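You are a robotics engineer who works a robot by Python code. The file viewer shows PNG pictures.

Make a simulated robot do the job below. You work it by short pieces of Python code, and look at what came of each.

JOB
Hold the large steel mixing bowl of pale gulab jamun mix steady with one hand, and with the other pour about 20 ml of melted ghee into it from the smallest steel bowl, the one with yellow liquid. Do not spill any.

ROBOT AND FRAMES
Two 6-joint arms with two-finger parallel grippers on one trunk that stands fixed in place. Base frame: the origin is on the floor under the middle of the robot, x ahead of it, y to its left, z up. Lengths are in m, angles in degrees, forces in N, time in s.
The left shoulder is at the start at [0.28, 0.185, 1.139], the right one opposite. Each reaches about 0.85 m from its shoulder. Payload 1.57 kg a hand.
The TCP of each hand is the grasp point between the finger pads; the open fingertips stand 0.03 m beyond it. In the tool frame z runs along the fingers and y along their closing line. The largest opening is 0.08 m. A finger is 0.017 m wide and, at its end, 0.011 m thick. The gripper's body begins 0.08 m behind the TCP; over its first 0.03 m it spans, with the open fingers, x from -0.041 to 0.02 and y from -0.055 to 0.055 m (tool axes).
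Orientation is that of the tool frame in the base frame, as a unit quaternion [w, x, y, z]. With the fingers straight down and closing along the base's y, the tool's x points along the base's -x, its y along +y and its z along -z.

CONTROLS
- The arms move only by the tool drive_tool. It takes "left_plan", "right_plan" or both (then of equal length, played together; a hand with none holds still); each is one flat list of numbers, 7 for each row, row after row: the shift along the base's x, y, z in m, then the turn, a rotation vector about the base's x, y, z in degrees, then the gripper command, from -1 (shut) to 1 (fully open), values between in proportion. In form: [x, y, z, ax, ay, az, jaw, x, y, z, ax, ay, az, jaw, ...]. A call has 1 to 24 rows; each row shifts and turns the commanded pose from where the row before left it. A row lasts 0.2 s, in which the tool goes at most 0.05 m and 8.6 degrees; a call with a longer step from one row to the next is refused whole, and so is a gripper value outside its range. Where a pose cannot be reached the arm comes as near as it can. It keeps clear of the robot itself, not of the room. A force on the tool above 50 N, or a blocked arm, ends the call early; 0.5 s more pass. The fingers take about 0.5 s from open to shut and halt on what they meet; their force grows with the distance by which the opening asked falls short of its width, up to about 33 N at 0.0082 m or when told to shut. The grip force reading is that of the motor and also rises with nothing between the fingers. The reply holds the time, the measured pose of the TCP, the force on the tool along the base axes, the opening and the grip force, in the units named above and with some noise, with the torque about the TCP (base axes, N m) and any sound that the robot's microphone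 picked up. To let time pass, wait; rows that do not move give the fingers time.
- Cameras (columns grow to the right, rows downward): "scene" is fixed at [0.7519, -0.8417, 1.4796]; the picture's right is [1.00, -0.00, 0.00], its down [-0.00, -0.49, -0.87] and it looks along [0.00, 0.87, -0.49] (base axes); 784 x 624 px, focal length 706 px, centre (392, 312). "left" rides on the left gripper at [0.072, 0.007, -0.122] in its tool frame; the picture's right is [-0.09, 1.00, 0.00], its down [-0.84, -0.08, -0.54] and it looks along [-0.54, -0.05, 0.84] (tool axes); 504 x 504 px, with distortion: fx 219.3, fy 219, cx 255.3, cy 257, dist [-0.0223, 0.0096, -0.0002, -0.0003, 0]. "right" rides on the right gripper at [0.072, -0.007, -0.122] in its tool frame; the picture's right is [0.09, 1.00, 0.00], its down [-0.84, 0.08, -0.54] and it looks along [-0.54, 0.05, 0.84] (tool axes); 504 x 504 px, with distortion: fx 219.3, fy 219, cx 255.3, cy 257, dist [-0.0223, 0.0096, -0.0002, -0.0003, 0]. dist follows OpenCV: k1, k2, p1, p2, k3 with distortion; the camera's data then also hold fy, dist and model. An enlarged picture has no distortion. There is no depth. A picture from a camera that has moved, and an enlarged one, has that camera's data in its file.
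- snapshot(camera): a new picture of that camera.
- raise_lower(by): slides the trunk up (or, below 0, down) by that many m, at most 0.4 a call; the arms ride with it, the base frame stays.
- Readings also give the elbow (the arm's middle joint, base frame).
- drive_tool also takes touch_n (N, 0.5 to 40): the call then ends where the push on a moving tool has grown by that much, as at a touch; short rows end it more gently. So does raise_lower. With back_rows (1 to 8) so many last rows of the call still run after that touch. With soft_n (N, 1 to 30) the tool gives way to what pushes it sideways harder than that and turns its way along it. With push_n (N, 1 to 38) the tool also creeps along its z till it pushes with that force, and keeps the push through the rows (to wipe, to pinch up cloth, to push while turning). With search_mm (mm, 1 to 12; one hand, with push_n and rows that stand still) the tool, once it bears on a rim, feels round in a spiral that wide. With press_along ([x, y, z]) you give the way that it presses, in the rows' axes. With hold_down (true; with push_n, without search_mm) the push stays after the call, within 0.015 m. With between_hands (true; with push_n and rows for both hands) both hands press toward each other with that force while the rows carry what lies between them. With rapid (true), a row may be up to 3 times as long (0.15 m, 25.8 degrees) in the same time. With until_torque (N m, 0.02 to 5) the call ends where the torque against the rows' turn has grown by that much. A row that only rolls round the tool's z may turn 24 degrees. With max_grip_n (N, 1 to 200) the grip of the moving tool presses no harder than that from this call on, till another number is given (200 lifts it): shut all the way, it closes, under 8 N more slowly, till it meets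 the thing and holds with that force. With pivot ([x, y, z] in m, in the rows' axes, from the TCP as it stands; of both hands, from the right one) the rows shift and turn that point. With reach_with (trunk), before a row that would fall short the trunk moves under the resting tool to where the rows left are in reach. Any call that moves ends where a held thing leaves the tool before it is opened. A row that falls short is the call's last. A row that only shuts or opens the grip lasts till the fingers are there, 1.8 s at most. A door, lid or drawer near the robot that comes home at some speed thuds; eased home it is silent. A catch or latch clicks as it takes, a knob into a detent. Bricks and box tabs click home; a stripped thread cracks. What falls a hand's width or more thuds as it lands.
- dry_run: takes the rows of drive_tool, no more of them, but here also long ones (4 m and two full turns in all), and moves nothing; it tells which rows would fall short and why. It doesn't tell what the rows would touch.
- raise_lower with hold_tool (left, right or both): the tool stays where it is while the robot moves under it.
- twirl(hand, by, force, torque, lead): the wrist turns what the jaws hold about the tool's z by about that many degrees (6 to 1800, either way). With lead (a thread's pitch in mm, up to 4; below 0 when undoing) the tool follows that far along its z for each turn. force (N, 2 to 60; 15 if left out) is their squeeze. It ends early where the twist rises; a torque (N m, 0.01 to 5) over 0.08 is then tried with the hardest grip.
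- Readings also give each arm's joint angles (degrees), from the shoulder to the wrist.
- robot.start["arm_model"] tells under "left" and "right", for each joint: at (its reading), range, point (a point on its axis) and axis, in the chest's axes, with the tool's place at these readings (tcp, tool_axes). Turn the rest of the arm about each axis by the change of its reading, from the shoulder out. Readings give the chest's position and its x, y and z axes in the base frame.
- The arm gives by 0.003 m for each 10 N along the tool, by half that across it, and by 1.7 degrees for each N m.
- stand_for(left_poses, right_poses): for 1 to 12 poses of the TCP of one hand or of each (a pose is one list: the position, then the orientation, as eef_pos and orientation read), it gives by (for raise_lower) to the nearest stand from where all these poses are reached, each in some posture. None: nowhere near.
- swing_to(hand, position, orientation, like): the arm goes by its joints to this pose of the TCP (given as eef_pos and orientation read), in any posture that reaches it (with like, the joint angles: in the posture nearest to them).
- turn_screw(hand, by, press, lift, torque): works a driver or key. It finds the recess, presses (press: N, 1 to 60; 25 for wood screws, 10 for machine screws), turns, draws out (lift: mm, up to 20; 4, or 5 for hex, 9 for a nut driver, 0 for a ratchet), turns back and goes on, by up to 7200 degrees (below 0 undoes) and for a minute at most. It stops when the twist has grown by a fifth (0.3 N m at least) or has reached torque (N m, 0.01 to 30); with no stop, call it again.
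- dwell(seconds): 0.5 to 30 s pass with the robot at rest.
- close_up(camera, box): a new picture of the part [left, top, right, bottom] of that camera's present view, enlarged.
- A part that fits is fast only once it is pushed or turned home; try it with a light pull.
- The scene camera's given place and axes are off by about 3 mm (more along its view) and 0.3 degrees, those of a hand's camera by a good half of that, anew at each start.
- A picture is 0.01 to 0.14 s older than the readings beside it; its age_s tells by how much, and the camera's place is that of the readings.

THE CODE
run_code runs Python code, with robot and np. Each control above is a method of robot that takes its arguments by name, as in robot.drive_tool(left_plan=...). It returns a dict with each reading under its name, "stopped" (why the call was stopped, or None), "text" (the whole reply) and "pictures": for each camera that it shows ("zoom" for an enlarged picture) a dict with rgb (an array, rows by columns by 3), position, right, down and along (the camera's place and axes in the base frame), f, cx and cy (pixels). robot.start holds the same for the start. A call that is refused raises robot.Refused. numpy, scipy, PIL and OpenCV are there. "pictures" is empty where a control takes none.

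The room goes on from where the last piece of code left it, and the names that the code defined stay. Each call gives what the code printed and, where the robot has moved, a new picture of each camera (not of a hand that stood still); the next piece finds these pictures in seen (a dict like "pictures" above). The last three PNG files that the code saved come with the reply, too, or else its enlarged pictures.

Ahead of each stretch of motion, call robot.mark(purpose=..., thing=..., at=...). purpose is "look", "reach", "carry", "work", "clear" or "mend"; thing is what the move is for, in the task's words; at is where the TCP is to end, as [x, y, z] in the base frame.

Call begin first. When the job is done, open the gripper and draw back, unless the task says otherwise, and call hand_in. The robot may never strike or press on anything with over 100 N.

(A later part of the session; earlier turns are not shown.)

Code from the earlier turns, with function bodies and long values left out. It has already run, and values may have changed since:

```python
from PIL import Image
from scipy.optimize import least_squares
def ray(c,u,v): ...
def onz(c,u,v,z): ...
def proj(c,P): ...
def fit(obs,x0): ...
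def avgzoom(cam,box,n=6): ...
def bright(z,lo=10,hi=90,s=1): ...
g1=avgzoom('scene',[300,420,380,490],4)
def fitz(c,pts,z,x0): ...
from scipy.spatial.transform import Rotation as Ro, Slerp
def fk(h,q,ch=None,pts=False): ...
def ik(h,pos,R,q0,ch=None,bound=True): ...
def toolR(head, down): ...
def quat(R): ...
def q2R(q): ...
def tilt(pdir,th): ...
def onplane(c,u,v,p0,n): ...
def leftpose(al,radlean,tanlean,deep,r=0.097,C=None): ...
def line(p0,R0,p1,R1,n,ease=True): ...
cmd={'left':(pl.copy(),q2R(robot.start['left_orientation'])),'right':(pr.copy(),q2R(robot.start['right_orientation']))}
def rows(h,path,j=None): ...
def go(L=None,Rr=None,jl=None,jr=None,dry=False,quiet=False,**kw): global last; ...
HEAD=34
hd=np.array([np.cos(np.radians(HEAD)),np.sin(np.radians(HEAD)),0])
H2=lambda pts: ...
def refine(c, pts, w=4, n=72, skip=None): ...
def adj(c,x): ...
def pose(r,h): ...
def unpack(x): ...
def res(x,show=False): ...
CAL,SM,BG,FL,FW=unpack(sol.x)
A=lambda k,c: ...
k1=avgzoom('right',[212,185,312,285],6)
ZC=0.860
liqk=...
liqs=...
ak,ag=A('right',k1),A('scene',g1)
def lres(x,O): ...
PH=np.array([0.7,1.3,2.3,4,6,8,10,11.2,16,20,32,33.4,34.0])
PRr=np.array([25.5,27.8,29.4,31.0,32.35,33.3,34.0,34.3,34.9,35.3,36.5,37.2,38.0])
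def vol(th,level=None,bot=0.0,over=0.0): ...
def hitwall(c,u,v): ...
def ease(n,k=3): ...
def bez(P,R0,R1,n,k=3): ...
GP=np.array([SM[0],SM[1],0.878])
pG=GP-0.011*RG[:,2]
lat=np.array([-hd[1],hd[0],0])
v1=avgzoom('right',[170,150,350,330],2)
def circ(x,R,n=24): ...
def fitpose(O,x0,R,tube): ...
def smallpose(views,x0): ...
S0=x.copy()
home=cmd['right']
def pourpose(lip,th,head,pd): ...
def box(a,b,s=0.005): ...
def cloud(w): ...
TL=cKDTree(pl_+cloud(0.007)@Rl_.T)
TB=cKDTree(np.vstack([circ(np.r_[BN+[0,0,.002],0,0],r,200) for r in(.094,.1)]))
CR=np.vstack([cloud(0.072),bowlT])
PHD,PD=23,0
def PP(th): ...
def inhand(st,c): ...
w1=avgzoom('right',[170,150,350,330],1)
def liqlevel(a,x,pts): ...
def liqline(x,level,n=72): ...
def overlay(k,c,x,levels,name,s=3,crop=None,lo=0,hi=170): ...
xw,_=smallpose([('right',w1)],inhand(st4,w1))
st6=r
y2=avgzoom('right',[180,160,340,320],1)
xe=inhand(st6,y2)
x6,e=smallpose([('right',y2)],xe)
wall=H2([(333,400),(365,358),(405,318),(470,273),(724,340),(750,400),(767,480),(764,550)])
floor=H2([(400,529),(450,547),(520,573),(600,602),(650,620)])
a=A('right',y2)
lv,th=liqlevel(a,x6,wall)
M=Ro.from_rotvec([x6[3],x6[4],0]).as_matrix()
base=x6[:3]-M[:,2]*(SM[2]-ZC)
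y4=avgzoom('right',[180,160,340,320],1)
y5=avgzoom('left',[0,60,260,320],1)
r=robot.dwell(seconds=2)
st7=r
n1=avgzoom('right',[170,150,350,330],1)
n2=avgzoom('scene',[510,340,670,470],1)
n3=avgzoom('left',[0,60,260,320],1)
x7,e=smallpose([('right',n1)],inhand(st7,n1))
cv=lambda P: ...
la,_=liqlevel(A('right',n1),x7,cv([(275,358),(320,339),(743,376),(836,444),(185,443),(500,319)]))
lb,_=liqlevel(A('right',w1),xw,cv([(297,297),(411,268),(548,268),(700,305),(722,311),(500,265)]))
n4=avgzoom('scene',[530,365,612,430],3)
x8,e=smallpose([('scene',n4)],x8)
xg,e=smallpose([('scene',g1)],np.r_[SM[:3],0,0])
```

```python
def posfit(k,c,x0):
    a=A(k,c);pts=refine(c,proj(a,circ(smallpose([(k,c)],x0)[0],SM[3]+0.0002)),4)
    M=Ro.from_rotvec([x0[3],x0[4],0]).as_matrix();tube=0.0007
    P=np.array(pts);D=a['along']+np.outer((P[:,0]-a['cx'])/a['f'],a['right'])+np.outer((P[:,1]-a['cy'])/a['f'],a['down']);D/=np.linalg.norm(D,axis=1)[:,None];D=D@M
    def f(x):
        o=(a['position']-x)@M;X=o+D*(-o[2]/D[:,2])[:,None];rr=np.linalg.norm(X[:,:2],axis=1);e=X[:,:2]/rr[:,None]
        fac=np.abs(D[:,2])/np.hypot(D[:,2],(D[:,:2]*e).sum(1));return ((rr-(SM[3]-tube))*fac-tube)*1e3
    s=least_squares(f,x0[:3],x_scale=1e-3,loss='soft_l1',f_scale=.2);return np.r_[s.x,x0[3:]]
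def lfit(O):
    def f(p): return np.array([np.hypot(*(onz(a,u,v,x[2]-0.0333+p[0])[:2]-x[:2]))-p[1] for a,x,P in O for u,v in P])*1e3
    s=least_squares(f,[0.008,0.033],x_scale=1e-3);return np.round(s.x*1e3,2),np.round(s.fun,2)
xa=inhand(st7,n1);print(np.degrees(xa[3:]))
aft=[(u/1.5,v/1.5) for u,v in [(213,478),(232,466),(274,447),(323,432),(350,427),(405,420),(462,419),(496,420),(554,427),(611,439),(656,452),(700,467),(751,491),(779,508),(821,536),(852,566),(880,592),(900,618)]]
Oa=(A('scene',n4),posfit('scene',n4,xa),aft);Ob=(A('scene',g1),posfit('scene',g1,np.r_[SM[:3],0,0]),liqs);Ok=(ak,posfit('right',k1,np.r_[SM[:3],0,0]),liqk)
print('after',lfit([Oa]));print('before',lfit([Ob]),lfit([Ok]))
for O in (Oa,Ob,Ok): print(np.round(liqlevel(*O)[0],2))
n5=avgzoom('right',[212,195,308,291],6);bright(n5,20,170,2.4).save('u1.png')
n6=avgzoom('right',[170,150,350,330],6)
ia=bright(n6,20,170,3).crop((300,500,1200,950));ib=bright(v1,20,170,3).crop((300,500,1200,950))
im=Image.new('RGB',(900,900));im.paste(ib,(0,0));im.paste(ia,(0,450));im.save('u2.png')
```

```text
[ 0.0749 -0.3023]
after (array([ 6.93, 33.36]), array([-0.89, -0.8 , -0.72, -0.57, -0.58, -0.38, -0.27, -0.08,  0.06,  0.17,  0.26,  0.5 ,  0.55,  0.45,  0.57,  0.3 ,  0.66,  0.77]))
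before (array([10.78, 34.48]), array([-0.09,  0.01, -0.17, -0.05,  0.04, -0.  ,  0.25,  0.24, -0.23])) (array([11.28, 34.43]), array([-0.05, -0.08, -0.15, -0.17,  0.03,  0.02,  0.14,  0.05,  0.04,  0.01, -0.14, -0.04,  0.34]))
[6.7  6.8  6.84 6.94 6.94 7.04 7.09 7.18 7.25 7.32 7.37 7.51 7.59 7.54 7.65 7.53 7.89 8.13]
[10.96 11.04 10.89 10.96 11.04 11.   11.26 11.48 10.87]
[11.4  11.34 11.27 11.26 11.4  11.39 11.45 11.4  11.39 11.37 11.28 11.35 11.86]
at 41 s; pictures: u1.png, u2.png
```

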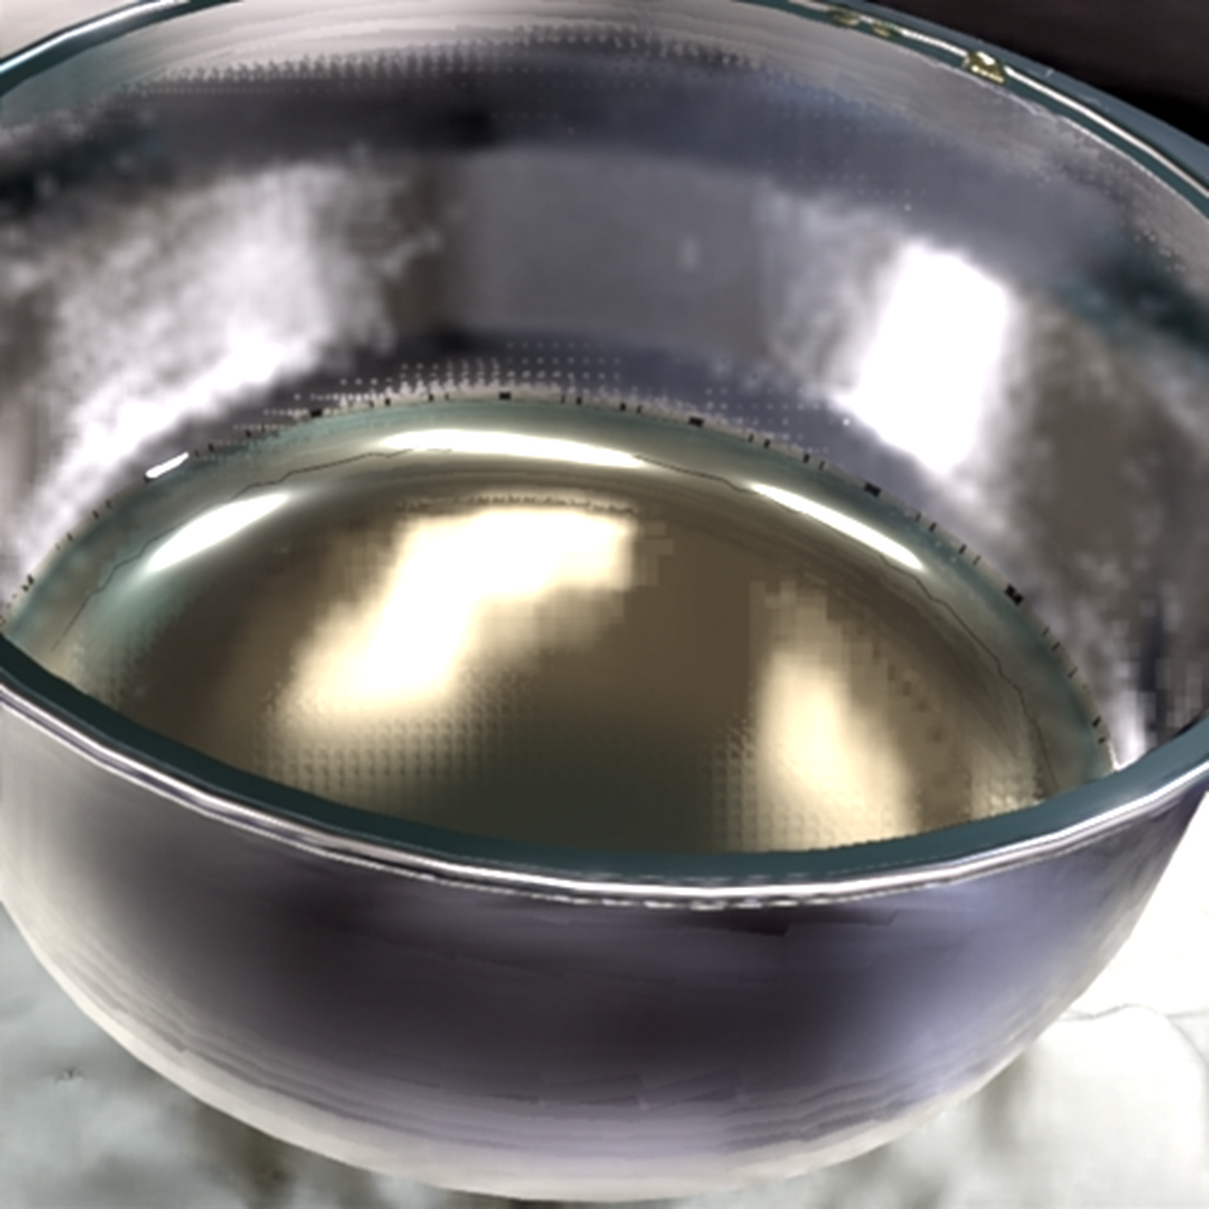

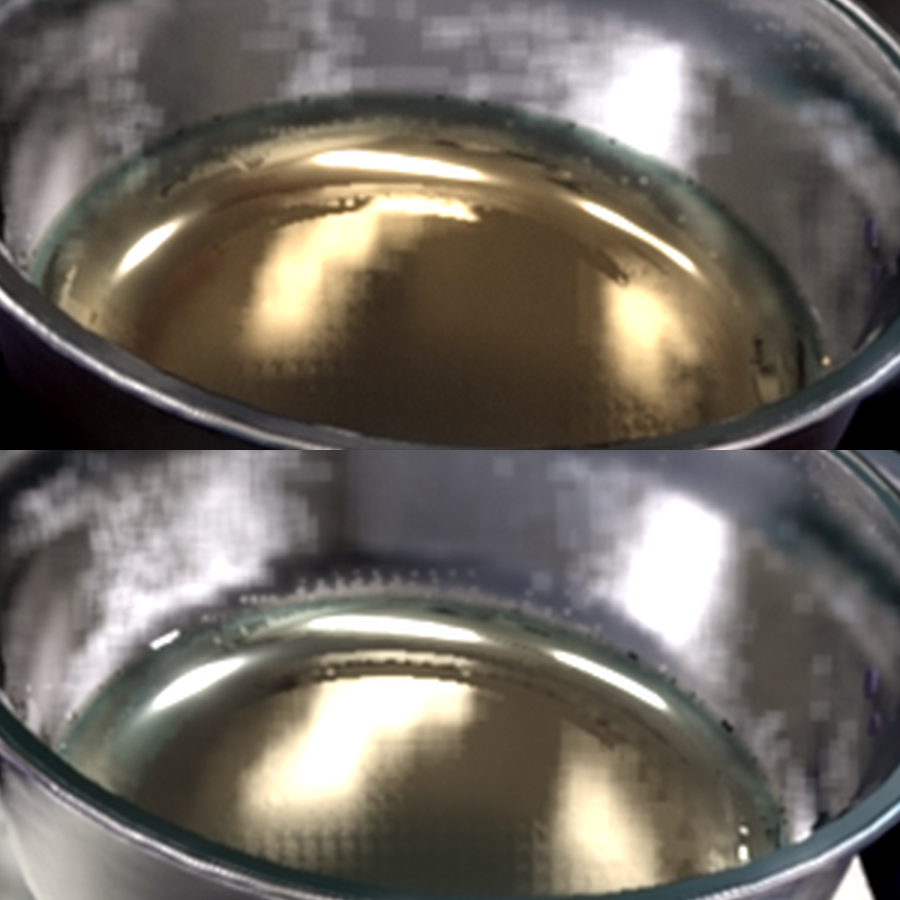

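```python
aft2=[(u/2.4,v/2.4) for u,v in [(28,581),(70,538),(108,506),(167,465),(211,448),(248,433),(316,413),(388,402),(431,398),(504,396),(578,400),(624,407),(696,421),(767,442),(806,457),(872,489),(932,526),(962,549),(1013,594),(1056,646),(1096,722)]]
bef2=[((u+300)/3,(v+500)/3) for u,v in [(166,134),(188,122),(305,100),(440,97),(474,101),(571,125),(611,141),(690,183),(826,360)]]
Oa2=(A('right',n5),posfit('right',n6,xa),aft2);Ob2=(A('right',v1),posfit('right',v1,np.r_[S0[:3],0,0]),bef2)
for O in (Oa2,Ob2): print(lfit([O])[0],np.round(liqlevel(*O)[0],2))
print('hand',vol(0,liqlevel(*Ob2)[0].mean())-vol(0,liqlevel(*Oa2)[0].mean()),'scene',vol(0,liqlevel(*Ob)[0].mean())-vol(0,liqlevel(*Oa)[0].mean()))
for b in (0,3.2): print(b,[(t,round(vol(51,None,b,.4)-vol(t,None,b,.4),1)) for t in (55,57,58,59,60,62)])
def PP(th):
    s=min(1,th/36);s=s*s*(3-2*s)
    return pourpose(np.array([1.005-0.005*th/60,-0.158,0.980-0.035*s]),th,PHD,PD)
ths=np.r_[3,9,16,23,30,37,43,48,51,53,55,56.5,58,59]
print(np.min([[TL.query(p+CR@R.T)[0].min(),TB.query(p+CR@R.T)[0].min()] for p,R in [PP(t) for t in ths]],0))
go(Rr=[PP(t) for t in ths],dry=True);
```

```text
[ 7.58 32.81] [7.85 7.6  7.6  7.77 7.57 7.59 7.6  7.48 7.45 7.44 7.43 7.36 7.36 7.34 7.32 7.22 7.13 7.06 7.03 6.93 6.78]
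[11.39 34.21] [11.57 11.84 11.17 11.35 11.39 11.31 11.18 11.09 10.95]
hand 13.921762289279076 scene 13.480333791254836
0 [(55, np.float64(3.0)), (57, np.float64(4.4)), (58, np.float64(5.0)), (59, np.float64(5.6)), (60, np.float64(6.1)), (62, np.float64(7.2))]
3.2 [(55, np.float64(2.5)), (57, np.float64(3.5)), (58, np.float64(4.0)), (59, np.float64(4.5)), (60, np.float64(5.0)), (62, np.float64(5.9))]
[0.0184 0.0134]
every row is in reach
at 41 s; pictures: scene
```

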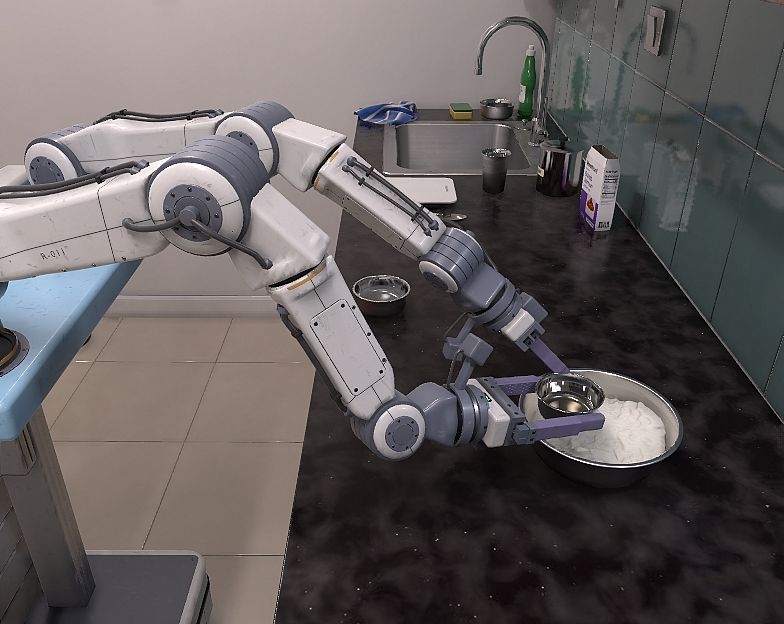

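```python
def lin(c,u,v,s=5):
    u,v=int((u+190)/3),int((v+330)/3);p=c['rgb'][v-s:v+s,u-s:u+s].reshape(-1,3).mean(0);return p,2.2*np.log(p[0]/p[2]),2.2*np.log(p[1]/p[2])
for uv in ((620,480),(640,450),(580,510),(600,590),(500,585),(300,520),(550,200),(600,220),(420,190)):
    print(uv,[np.round(np.r_[lin(c,*uv)],2) for c in (w1,n1)])
im=Image.new('RGB',(900,900));im.paste(bright(w1,0,220,3).crop((300,500,1200,950)),(0,0));im.paste(bright(n1,0,220,3).crop((300,500,1200,950)),(0,450));im.save('u1.png')
```

```text
(620, 480) [array([65.45, 55.89, 43.74,  0.89,  0.54]), array([72.22, 65.25, 54.58,  0.62,  0.39])]
(640, 450) [array([65.72, 56.3 , 43.93,  0.89,  0.55]), array([71.27, 64.59, 53.95,  0.61,  0.4 ])]
(580, 510) [array([59.46, 52.29, 42.33,  0.75,  0.46]), array([69.93, 63.78, 53.67,  0.58,  0.38])]
(600, 590) [array([46.22, 45.26, 39.3 ,  0.36,  0.31]), array([52.23, 52.48, 46.92,  0.24,  0.25])]
(500, 585) [array([45.57, 44.81, 38.77,  0.36,  0.32]), array([50.6 , 51.84, 46.37,  0.19,  0.25])]
(300, 520) [array([53.24, 47.68, 39.52,  0.66,  0.41]), array([57.99, 54.12, 47.58,  0.44,  0.28])]
(550, 200) [array([71.48, 70.58, 75.18, -0.11, -0.14]), array([75.26, 74.06, 78.51, -0.09, -0.13])]
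(600, 220) [array([74.28, 73.55, 78.46, -0.12, -0.14]), array([77.21, 76.3 , 81.04, -0.11, -0.13])]
(420, 190) [array([72.48, 69.89, 70.48,  0.06, -0.02]), array([78.87, 76.39, 76.95,  0.05, -0.02])]
at 41 s; pictures: u1.png
```

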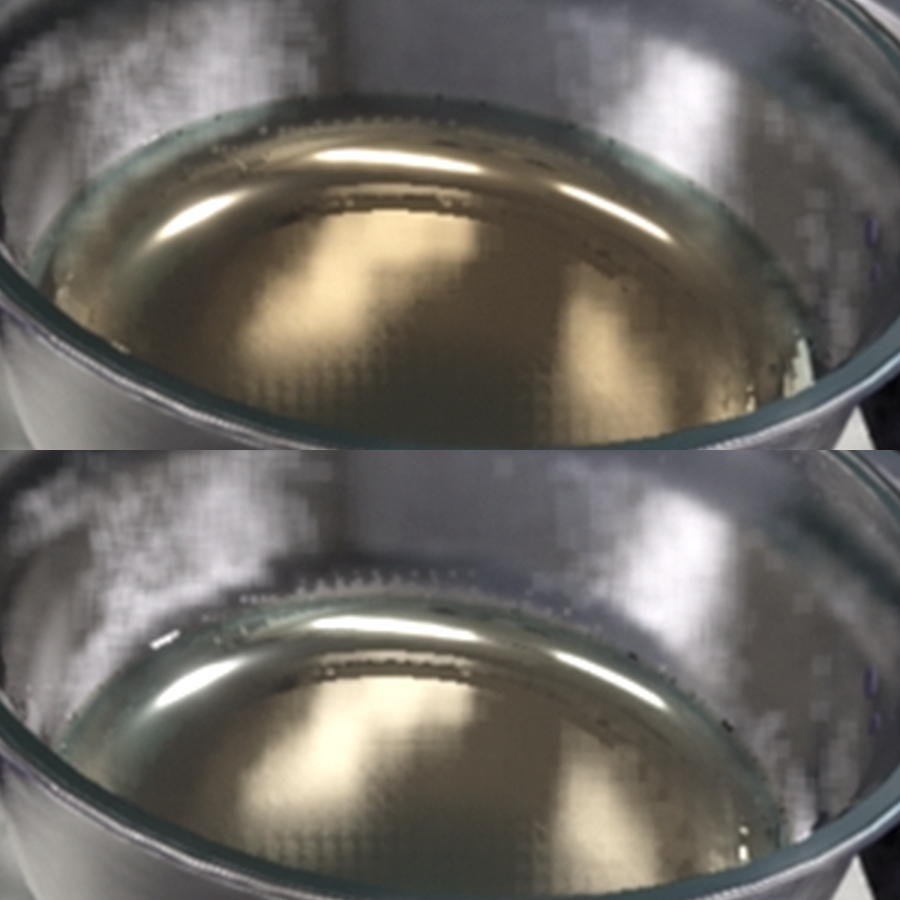

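```python
robot.mark(purpose='work',thing='pour the last few ml of melted ghee into the mixing bowl',at=[float(x) for x in PP(59)[0]])
r=go(Rr=[PP(t) for t in ths],quiet=True);print(r['stopped'],r['time'])
m0=robot.close_up(camera='scene',box=[510,350,670,480])['pictures']['zoom']
r=robot.dwell(seconds=3);st8=r;print(r['text'])
m1=avgzoom('right',[180,160,340,320],1)
r=go(Rr=[PP(t) for t in 59*(1-ease(13,2))],quiet=True);print(r['stopped'],r['time'])
r=robot.dwell(seconds=2);st9=r
m2=avgzoom('right',[170,150,350,330],3);m3=avgzoom('right',[212,195,308,291],4);m4=avgzoom('scene',[530,365,612,430],2)
bright(m0,0,255,1).save('u1.png');bright(m1,0,230,2).save('u2.png');bright(m3,20,170,2.4).save('u3.png')
```

```text
None 44.3
time: 48.3
left_eef_pos: [0.9855, -0.0381, 0.9282]
left_orientation: [0.365, -0.15, 0.915, -0.082]
left_ft_force: [0.2, -0.9, 1.2]
left_mean force: [-0.11, -0.16, 1.18]
left_moment: [-0.12, 0.06, -0.02]
left_gripper_width: 0.0073
left_gripper_force: 9.5
left_joint angles: [-21.2, 71.2, 0.0, 50.2, -38.4, 20.0, 71.7]
left_elbow: [0.5828, 0.0683, 1.211]
right_eef_pos: [0.9643, -0.1631, 0.9811]
right_orientation: [-0.185, 0.964, 0.07, 0.18]
right_ft_force: [0.2, -1.4, -0.3]
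right_mean force: [0.06, 0.18, -0.47]
right_moment: [0.01, 0.0, -0.01]
right_gripper_width: 0.0706
right_gripper_force: 16.4
right_joint angles: [5.9, 72.4, 0.0, 30.3, 27.8, 62.4, 155.9]
right_elbow: [0.6016, -0.2227, 1.206]
trunk travel left (down, up): [-0.734, 0.256]
chest position: [0.2812, 0.0004, 1.1391]
chest axes: [[1.0, 0.0, -0.0001], [0.0, 1.0, 0.0], [0.0001, 0.0, 1.0]]
None 52.2
at 56 s; pictures: scene, u1.png, u2.png, u3.png
```

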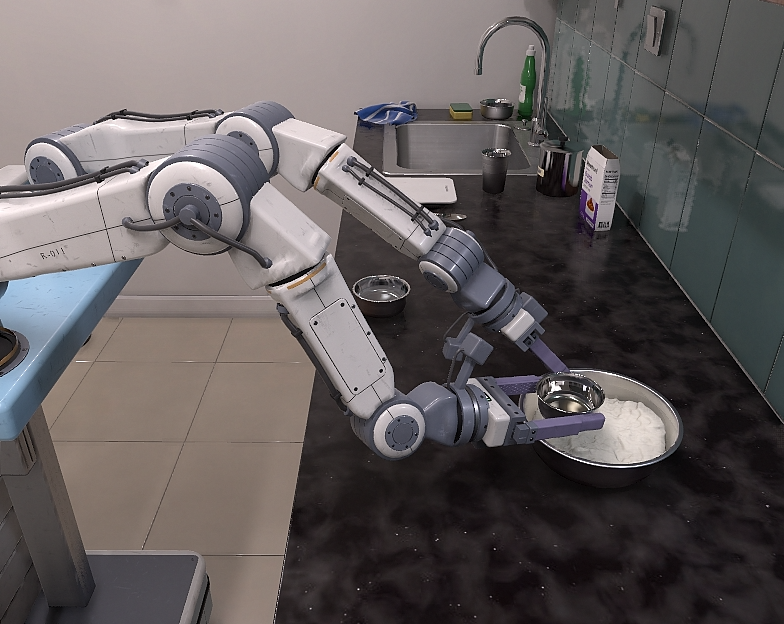

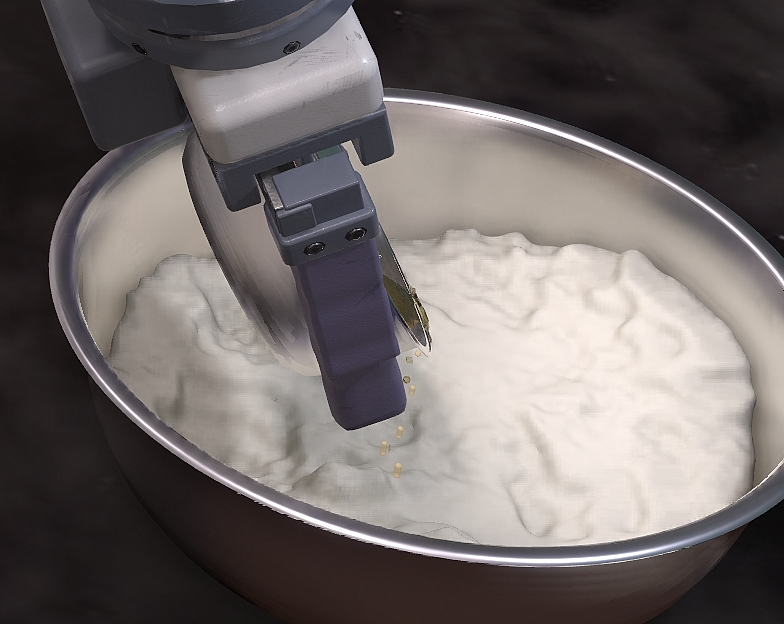

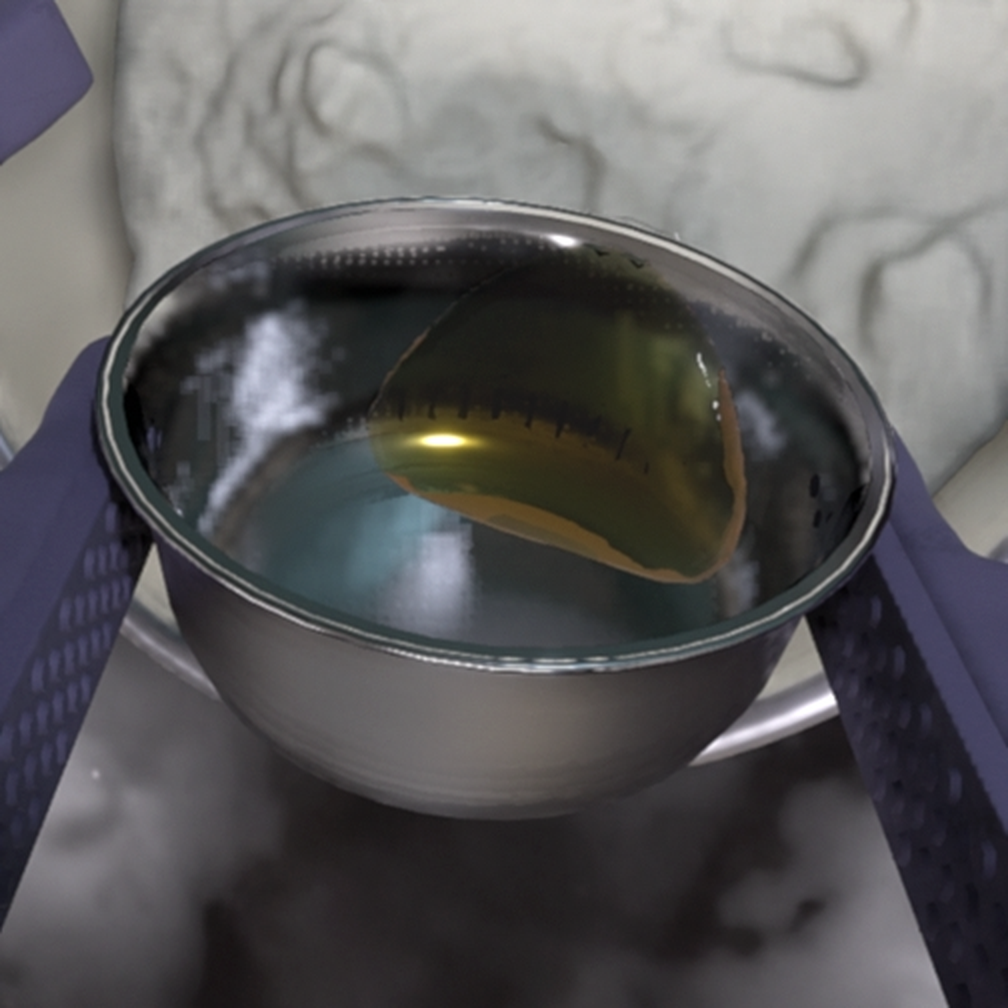

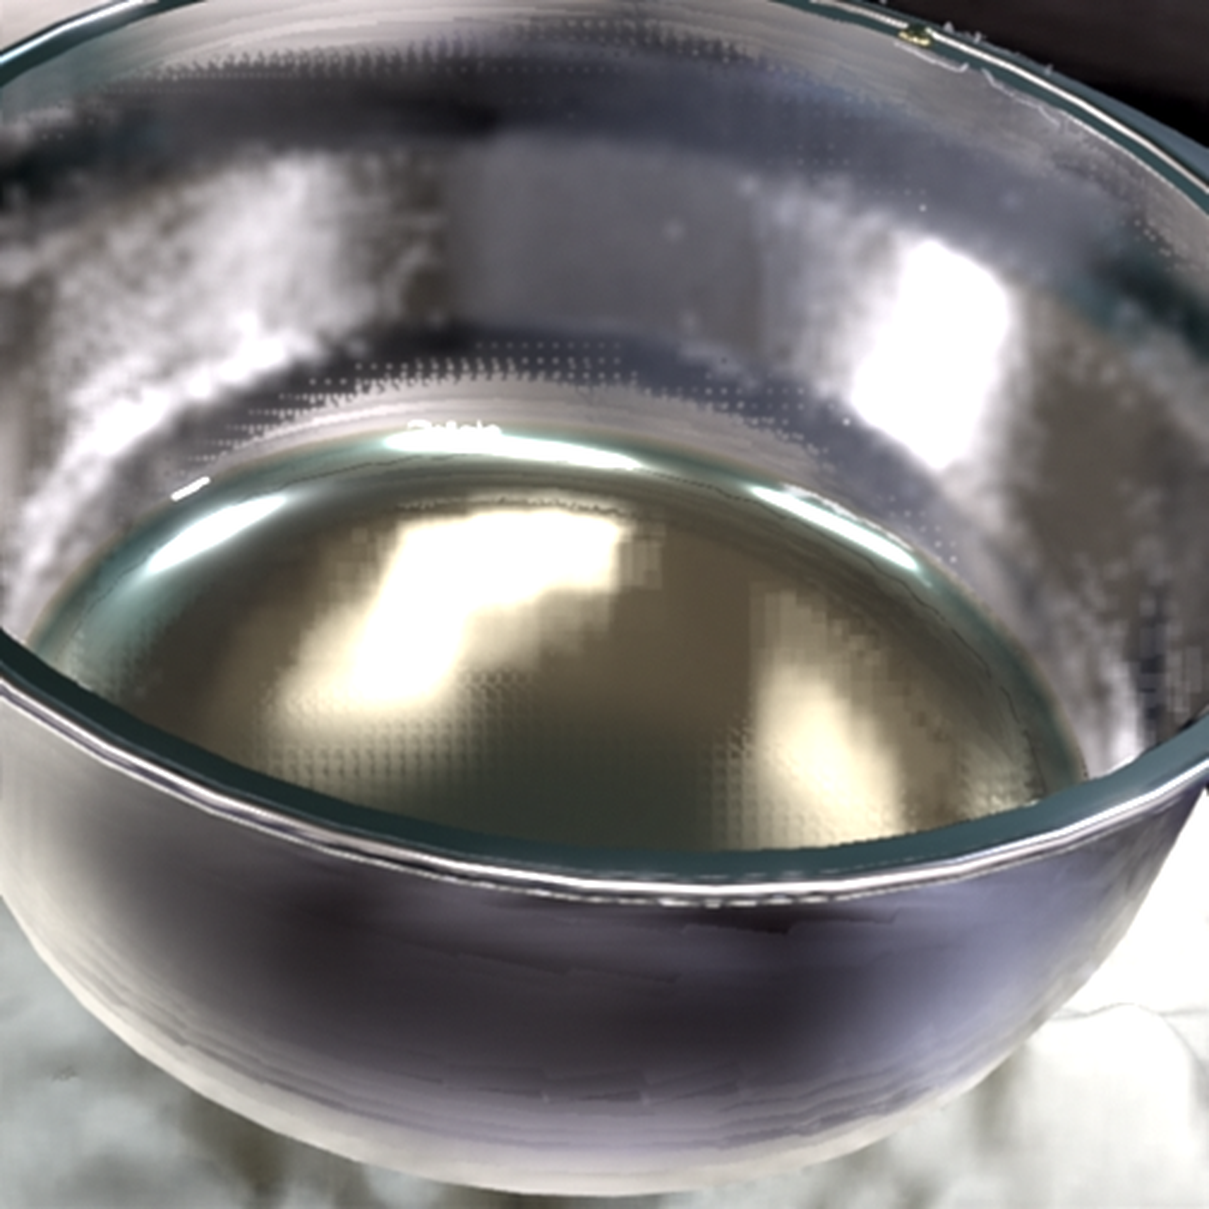

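```python
xa9=inhand(st9,m2)
aft3=[(u/2.4,v/2.4) for u,v in [(30,638),(70,583),(120,538),(190,488),(260,457),(340,436),(450,426),(560,429),(660,446),(750,474),(880,528),(960,585),(1030,668),(1080,752)]]
Oa3=(A('right',m3),posfit('right',m2,xa9),aft3);l3=liqlevel(*Oa3)[0];print(lfit([Oa3])[0],np.round(l3,2))
print('upright total',vol(0,liqlevel(*Ob2)[0].mean())-vol(0,l3.mean()))
x8,e=smallpose([('right',m1)],inhand(st8,m1))
lv,th=liqlevel(A('right',m1),x8,H2([(372,410),(388,375),(420,336),(460,298),(724,370),(738,430),(746,490)]));print(np.round(lv,2),th,[round(vol(th,np.mean(lv),b),1) for b in (0,3.2)],[round(vol(27.56,7.75,b),1) for b in (0,3.2)])
m5=avgzoom('left',[0,60,260,320],1);bright(m5,0,255,1.5).save('u1.png')
overlay('scene',m4,posfit('scene',m4,xa9),(5,7),'u2.png',s=1.5,hi=200)
```

```text
[ 5.96 31.43] [5.07 5.17 5.21 5.57 5.72 5.73 5.56 5.53 5.42 5.27 5.52 5.52 5.21 5.45]
upright total 20.571975915021426
[-14.46 -14.27 -14.27 -14.26 -14.26 -14.46 -14.27] 58.484622982673585 [np.float64(7.2), np.float64(6.1)] [np.float64(30.5), np.float64(24.1)]
at 56 s; pictures: u1.png, u2.png
```

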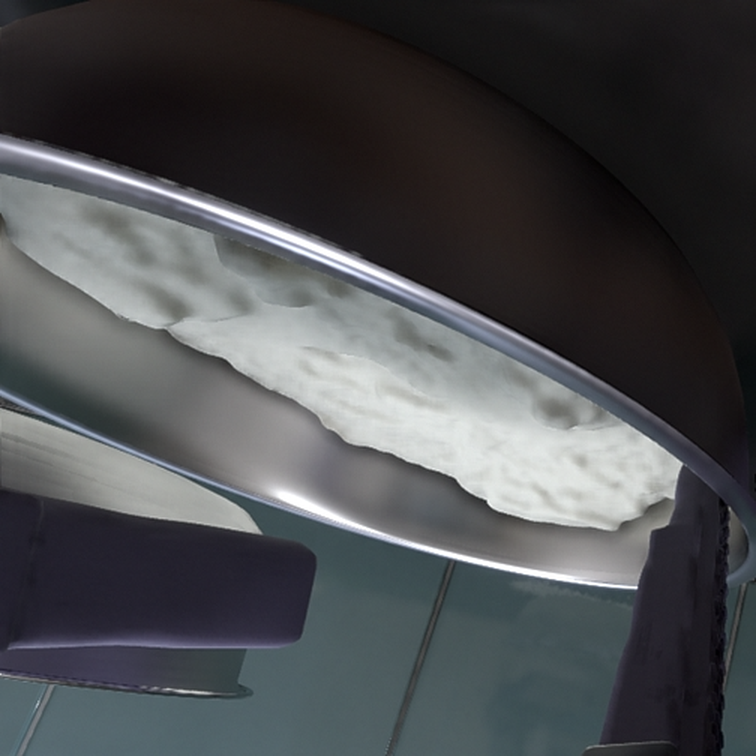

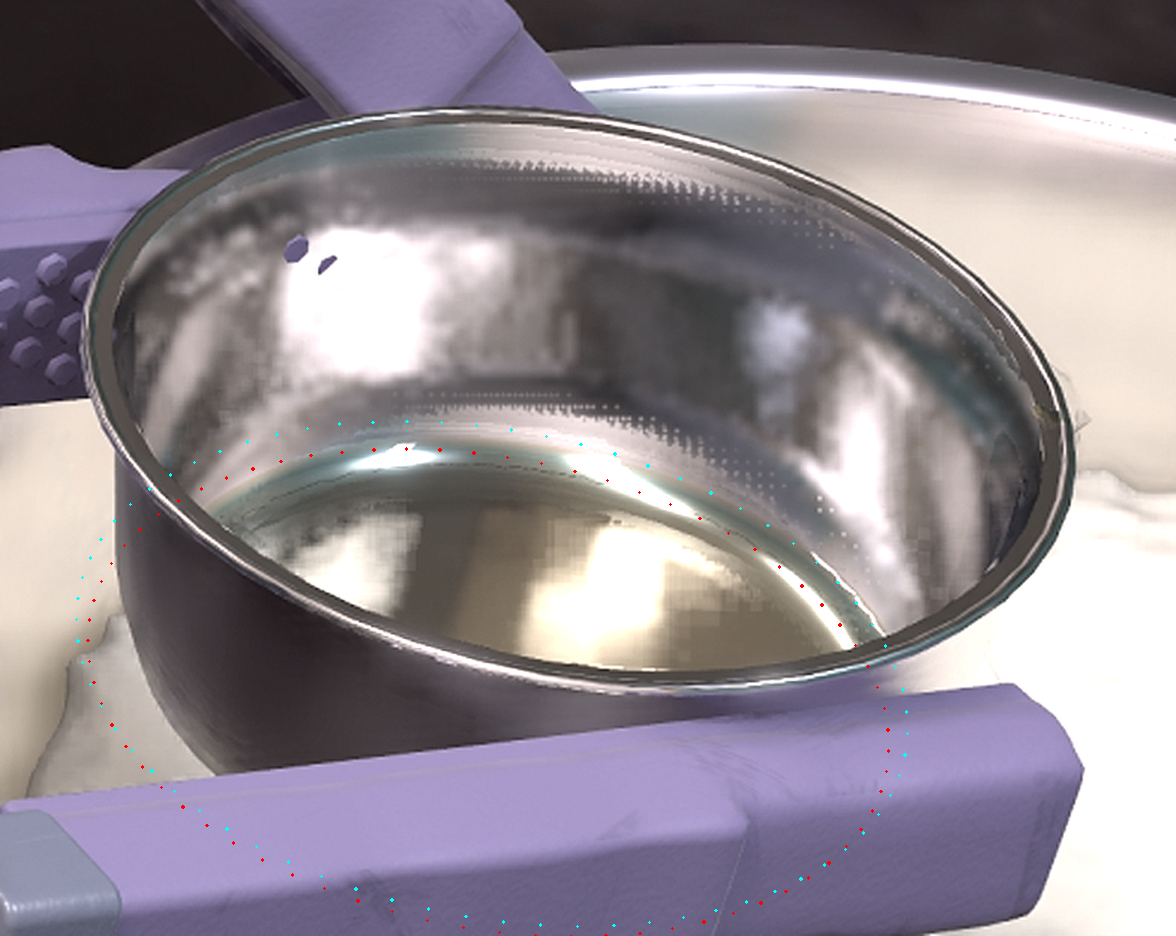

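```python
p0,R0=home;p1,R1=cmd['right']
robot.mark(purpose='carry',thing='smallest steel bowl, back to its place on the counter',at=[float(x) for x in pG])
e=p0+[0,0,0.006]
BACK=bez([p1,p1+[-0.16,-0.03,0.012],p0+[0,0,0.10],e],R1,R0,19,4)
r=go(Rr=BACK,quiet=True);print(r['stopped'],r['right_eef_pos'],r['right_ft_force'])
if not r['stopped']:
    dz=r['right_eef_pos'][2]-0.8797
    r=go(Rr=line(e,R0,e-[0,0,dz],R0,3,ease=False),touch_n=2.5)
st10=last
q1=avgzoom('scene',[260,400,390,510],2);q2=avgzoom('right',[170,150,350,330],2)
print(smallpose([('scene',q1),('right',q2)],S0),S0)
bright(q1,0,200).save('u1.png')
```

```text
None [0.6819, -0.1664, 0.8862] [-0.5, 0.3, -0.3]
time: 61.1
left_eef_pos: [0.9856, -0.0381, 0.9282]
left_orientation: [0.366, -0.15, 0.915, -0.083]
left_ft_force: [-0.3, 0.5, 0.0]
left_moment: [-0.09, -0.01, 0.0]
left_gripper_width: 0.0074
left_gripper_force: 10.1
left_joint angles: [-21.2, 71.2, 0.0, 50.2, -38.4, 20.0, 71.8]
left_elbow: [0.5828, 0.0683, 1.211]
right_eef_pos: [0.6818, -0.1663, 0.8808]
right_orientation: [-0.187, 0.731, 0.224, 0.617]
right_ft_force: [0.9, 1.4, -0.1]
right_moment: [-0.03, 0.02, 0.01]
right_gripper_width: 0.0705
right_gripper_force: 15.7
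right_joint angles: [25.7, 73.2, 0.0, 130.3, 121.8, 92.4, -20.2]
right_elbow: [0.5736, -0.3275, 1.2033]
right joints allow a turn about the tool's z of: [190.0, -150.0]
trunk travel left (down, up): [-0.734, 0.256]
chest position: [0.2812, 0.0003, 1.1391]
chest axes: [[1.0, 0.0, -0.0001], [0.0, 1.0, 0.0001], [0.0001, -0.0001, 1.0]]
(array([ 0.6919, -0.1601,  0.8942,  0.0024,  0.0009]), np.float64(0.25514362966253645)) [ 0.6917 -0.1599  0.8932 -0.0055 -0.0004]
at 61 s; pictures: scene, right, u1.png
```

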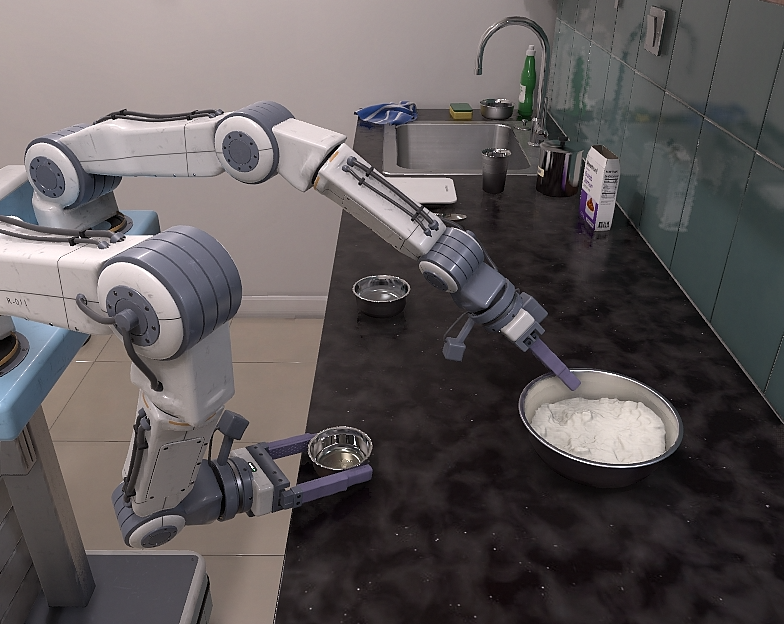

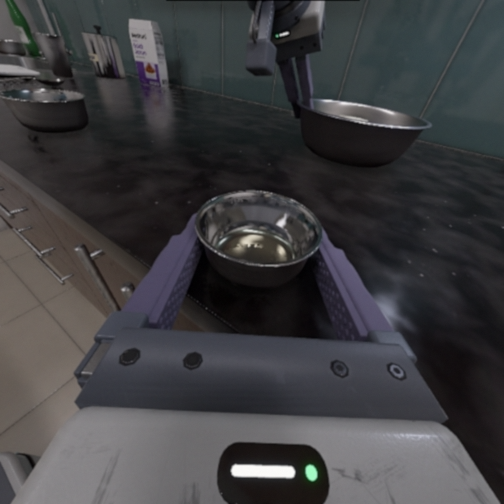

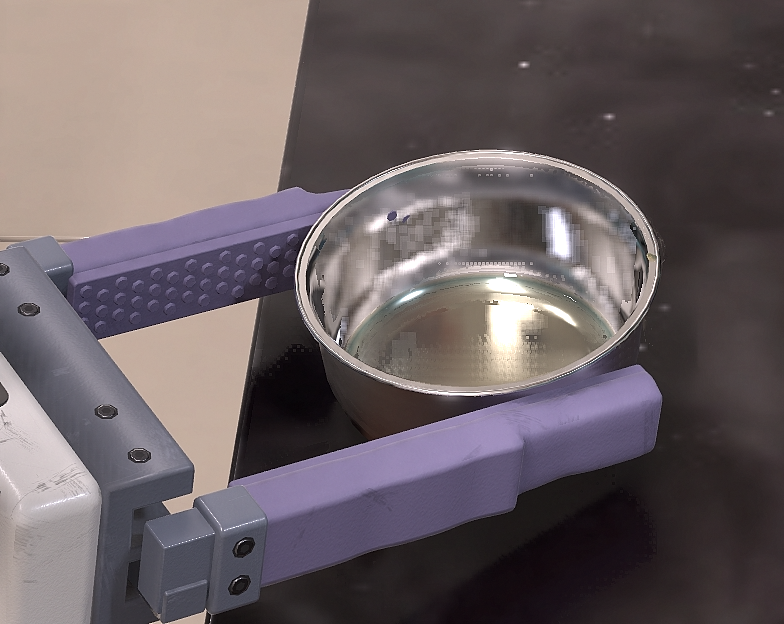

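```python
pr_,Rr_=cmd['right'];plc,Rlc=cmd['left'];pd_=pr_-[0,0,0.001]
eR=pd_-0.085*hd+[0,-0.05,0.11];eL=plc-0.17*Rlc[:,2]+[-0.03,0.04,0.02]
PR=[(pd_,Rr_)]*5+bez([pd_,pd_-0.06*hd,pd_-0.085*hd,eR],Rr_,Rr_,14)
# turn the right hand only once its fingers are clear of the bowl
for i in range(11,19):
    k=(i-10)/8;PR[i]=(PR[i][0],toolR(HEAD+18*k,10+8*k))
PL=[(plc,Rlc)]*5+bez([plc,plc-0.12*Rlc[:,2],eL],Rlc,Rlc,14)
jr=[-1]+[1]*18;jl=[-1]+[0]*11+list(np.linspace(0.15,1,7))
for p,R in PR[4:]:
    t=p+0.029*R[:,2]-GP;print(np.round(1e3*np.array([t@hd,t@lat,t[2]]),1))
d=go(PL,PR,jl,jr,dry=True)
if 'every row is in reach' in d['text']:
    robot.mark(purpose='clear',thing='ghee bowl and mixing bowl',at=[float(x) for x in eR])
    r=go(PL,PR,jl,jr)
    e1=avgzoom('scene',[280,350,720,540],1);e2=avgzoom('scene',[490,345,700,510],1);e3=avgzoom('scene',[300,420,380,490],1)
    bright(e1,0,140,1.5).save('u1.png');bright(e2,0,255).save('u2.png');bright(e3,0,200).save('u3.png')
```

```text
[16.7  1.  -3. ]
[11.5  1.  -3. ]
[ 1.3  0.9 -2.9]
[-14.2   0.7  -2.3]
[-29.4  -0.2   0.1]
[-43.7  -2.2   5.4]
[-55.8  -5.5  14.3]
[-65.4  -8.7  25.1]
[-73.  -12.4  37.3]
[-79.3 -16.3  50.1]
[-84.8 -20.3  63.2]
[-89.6 -24.5  76.5]
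[-94.  -28.7  90. ]
[-96.9 -31.2  98.8]
[-98.6 -32.  103. ]
every row is in reach
time: 65.7
left_eef_pos: [0.8372, 0.0088, 1.069]
left_orientation: [0.368, -0.15, 0.914, -0.079]
left_ft_force: [0.3, -0.1, -0.4]
left_moment: [0.0, 0.0, 0.0]
left_gripper_width: 0.0795
left_gripper_force: 0.1
left_joint angles: [-22.9, 30.7, 0.0, 102.4, -72.1, 14.5, 107.8]
left_elbow: [0.4633, 0.1074, 1.4033]
right_eef_pos: [0.6112, -0.2631, 0.9893]
right_orientation: [-0.258, 0.728, 0.353, 0.528]
right_ft_force: [-0.3, -0.3, 0.5]
right_moment: [0.02, 0.02, 0.01]
right_gripper_width: 0.0802
right_gripper_force: 0.1
right_joint angles: [51.1, 45.1, 0.0, 130.1, 75.7, 73.1, 5.0]
right_elbow: [0.4452, -0.3846, 1.3464]
left joints allow a turn about the tool's z of: [280.0, -70.0]
right joints allow a turn about the tool's z of: [160.0, -170.0]
trunk travel left (down, up): [-0.734, 0.256]
chest position: [0.2812, 0.0003, 1.1391]
chest axes: [[1.0, 0.0, -0.0001], [0.0, 1.0, 0.0001], [0.0001, -0.0001, 1.0]]
at 66 s; pictures: scene, right, left, u1.png, u2.png, u3.png
```

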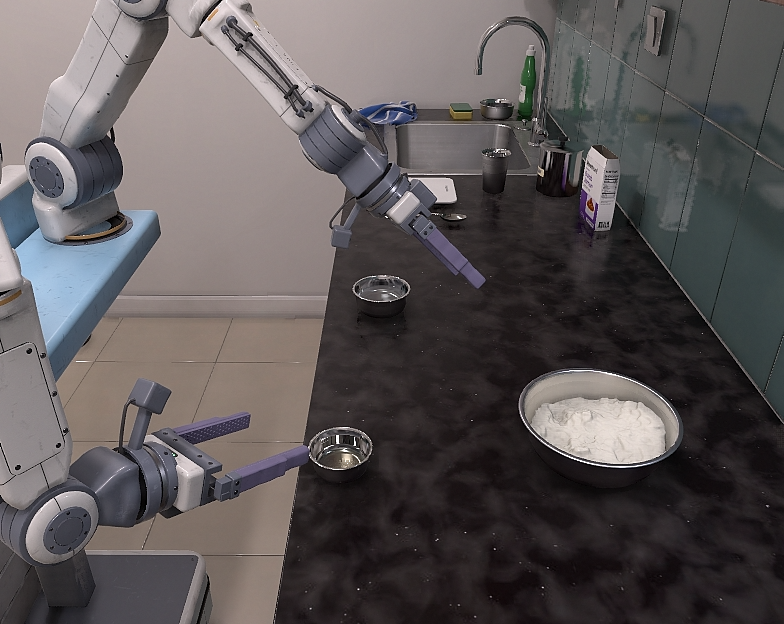

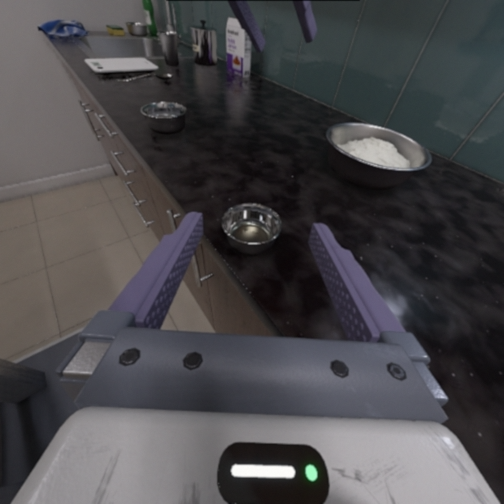

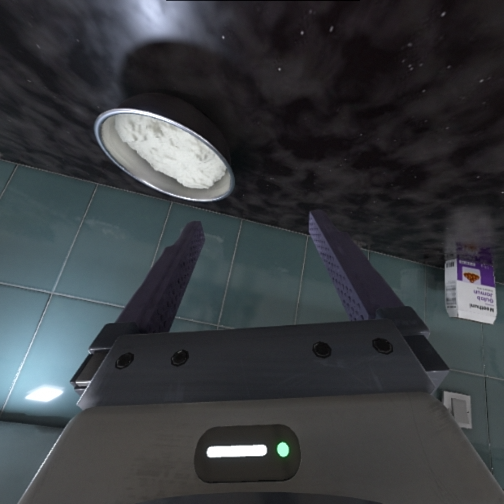

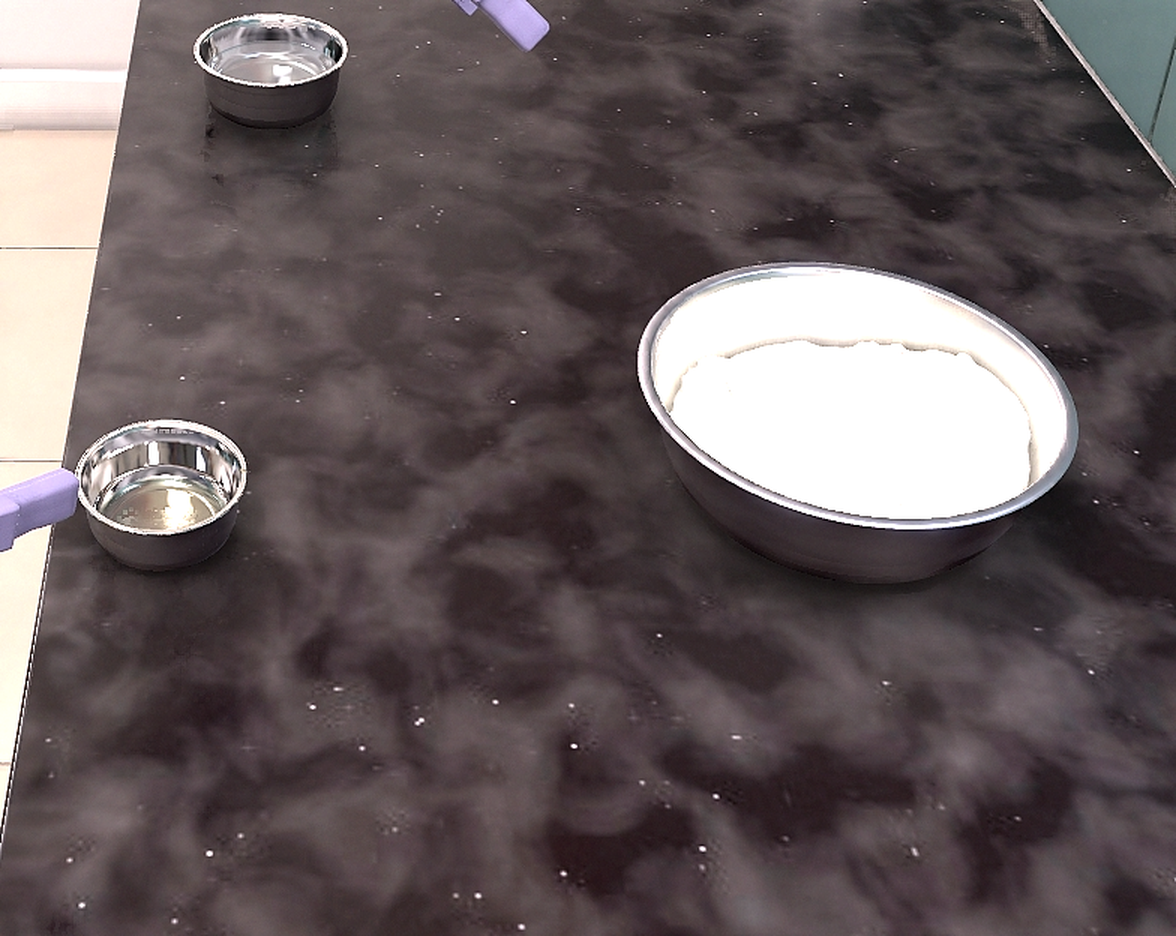

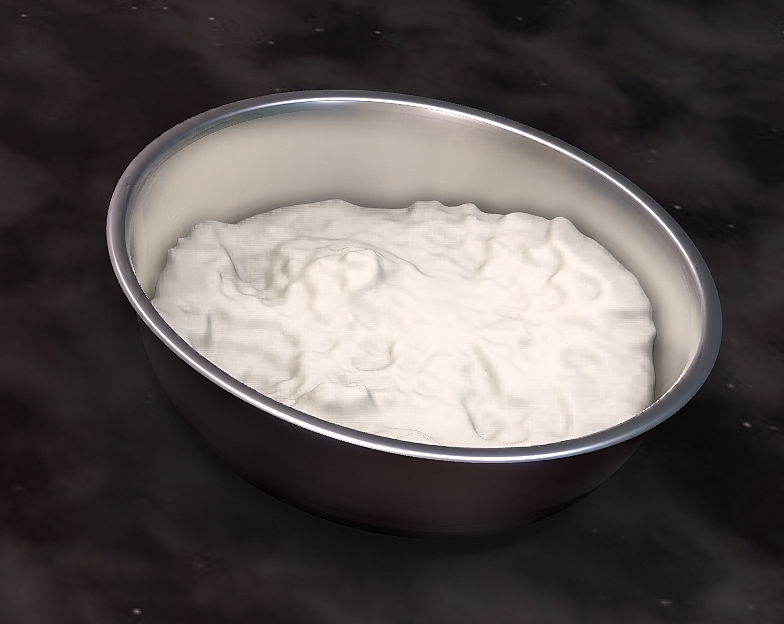

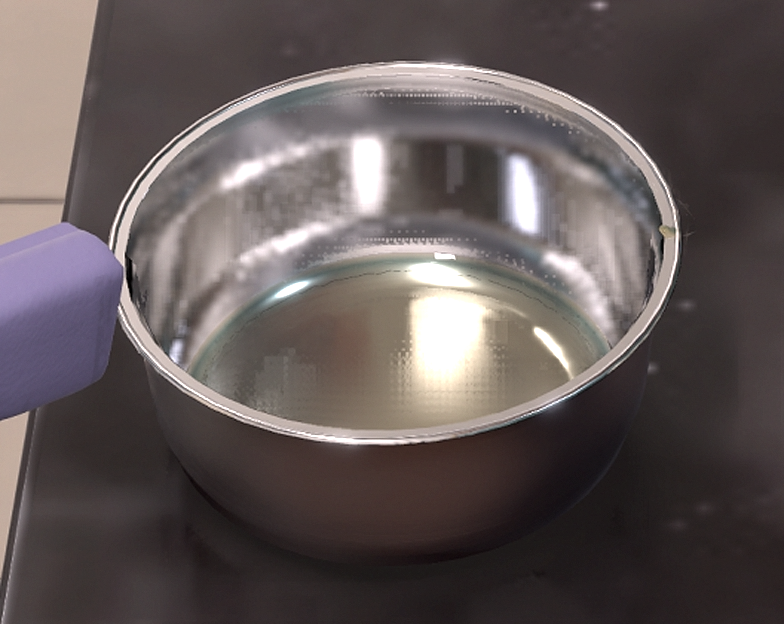

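```python
Oe=(A('scene',e3),posfit('scene',e3,np.r_[S0[:3],0,0]),[(192,357),(215,325),(260,290),(320,265),(390,254),(445,256),(520,273),(580,310),(612,350)])
le=liqlevel(*Oe)[0];print(np.round(le,2),vol(0,liqlevel(*Ob)[0].mean())-vol(0,le.mean()))
```

```text
[4.92 5.04 5.03 4.94 4.74 4.64 4.8  4.81 5.03] 21.337415302130232
at 66 s; pictures: none, as the robot has not moved
```

Request:
hand_in()

```text
Handed in.
```

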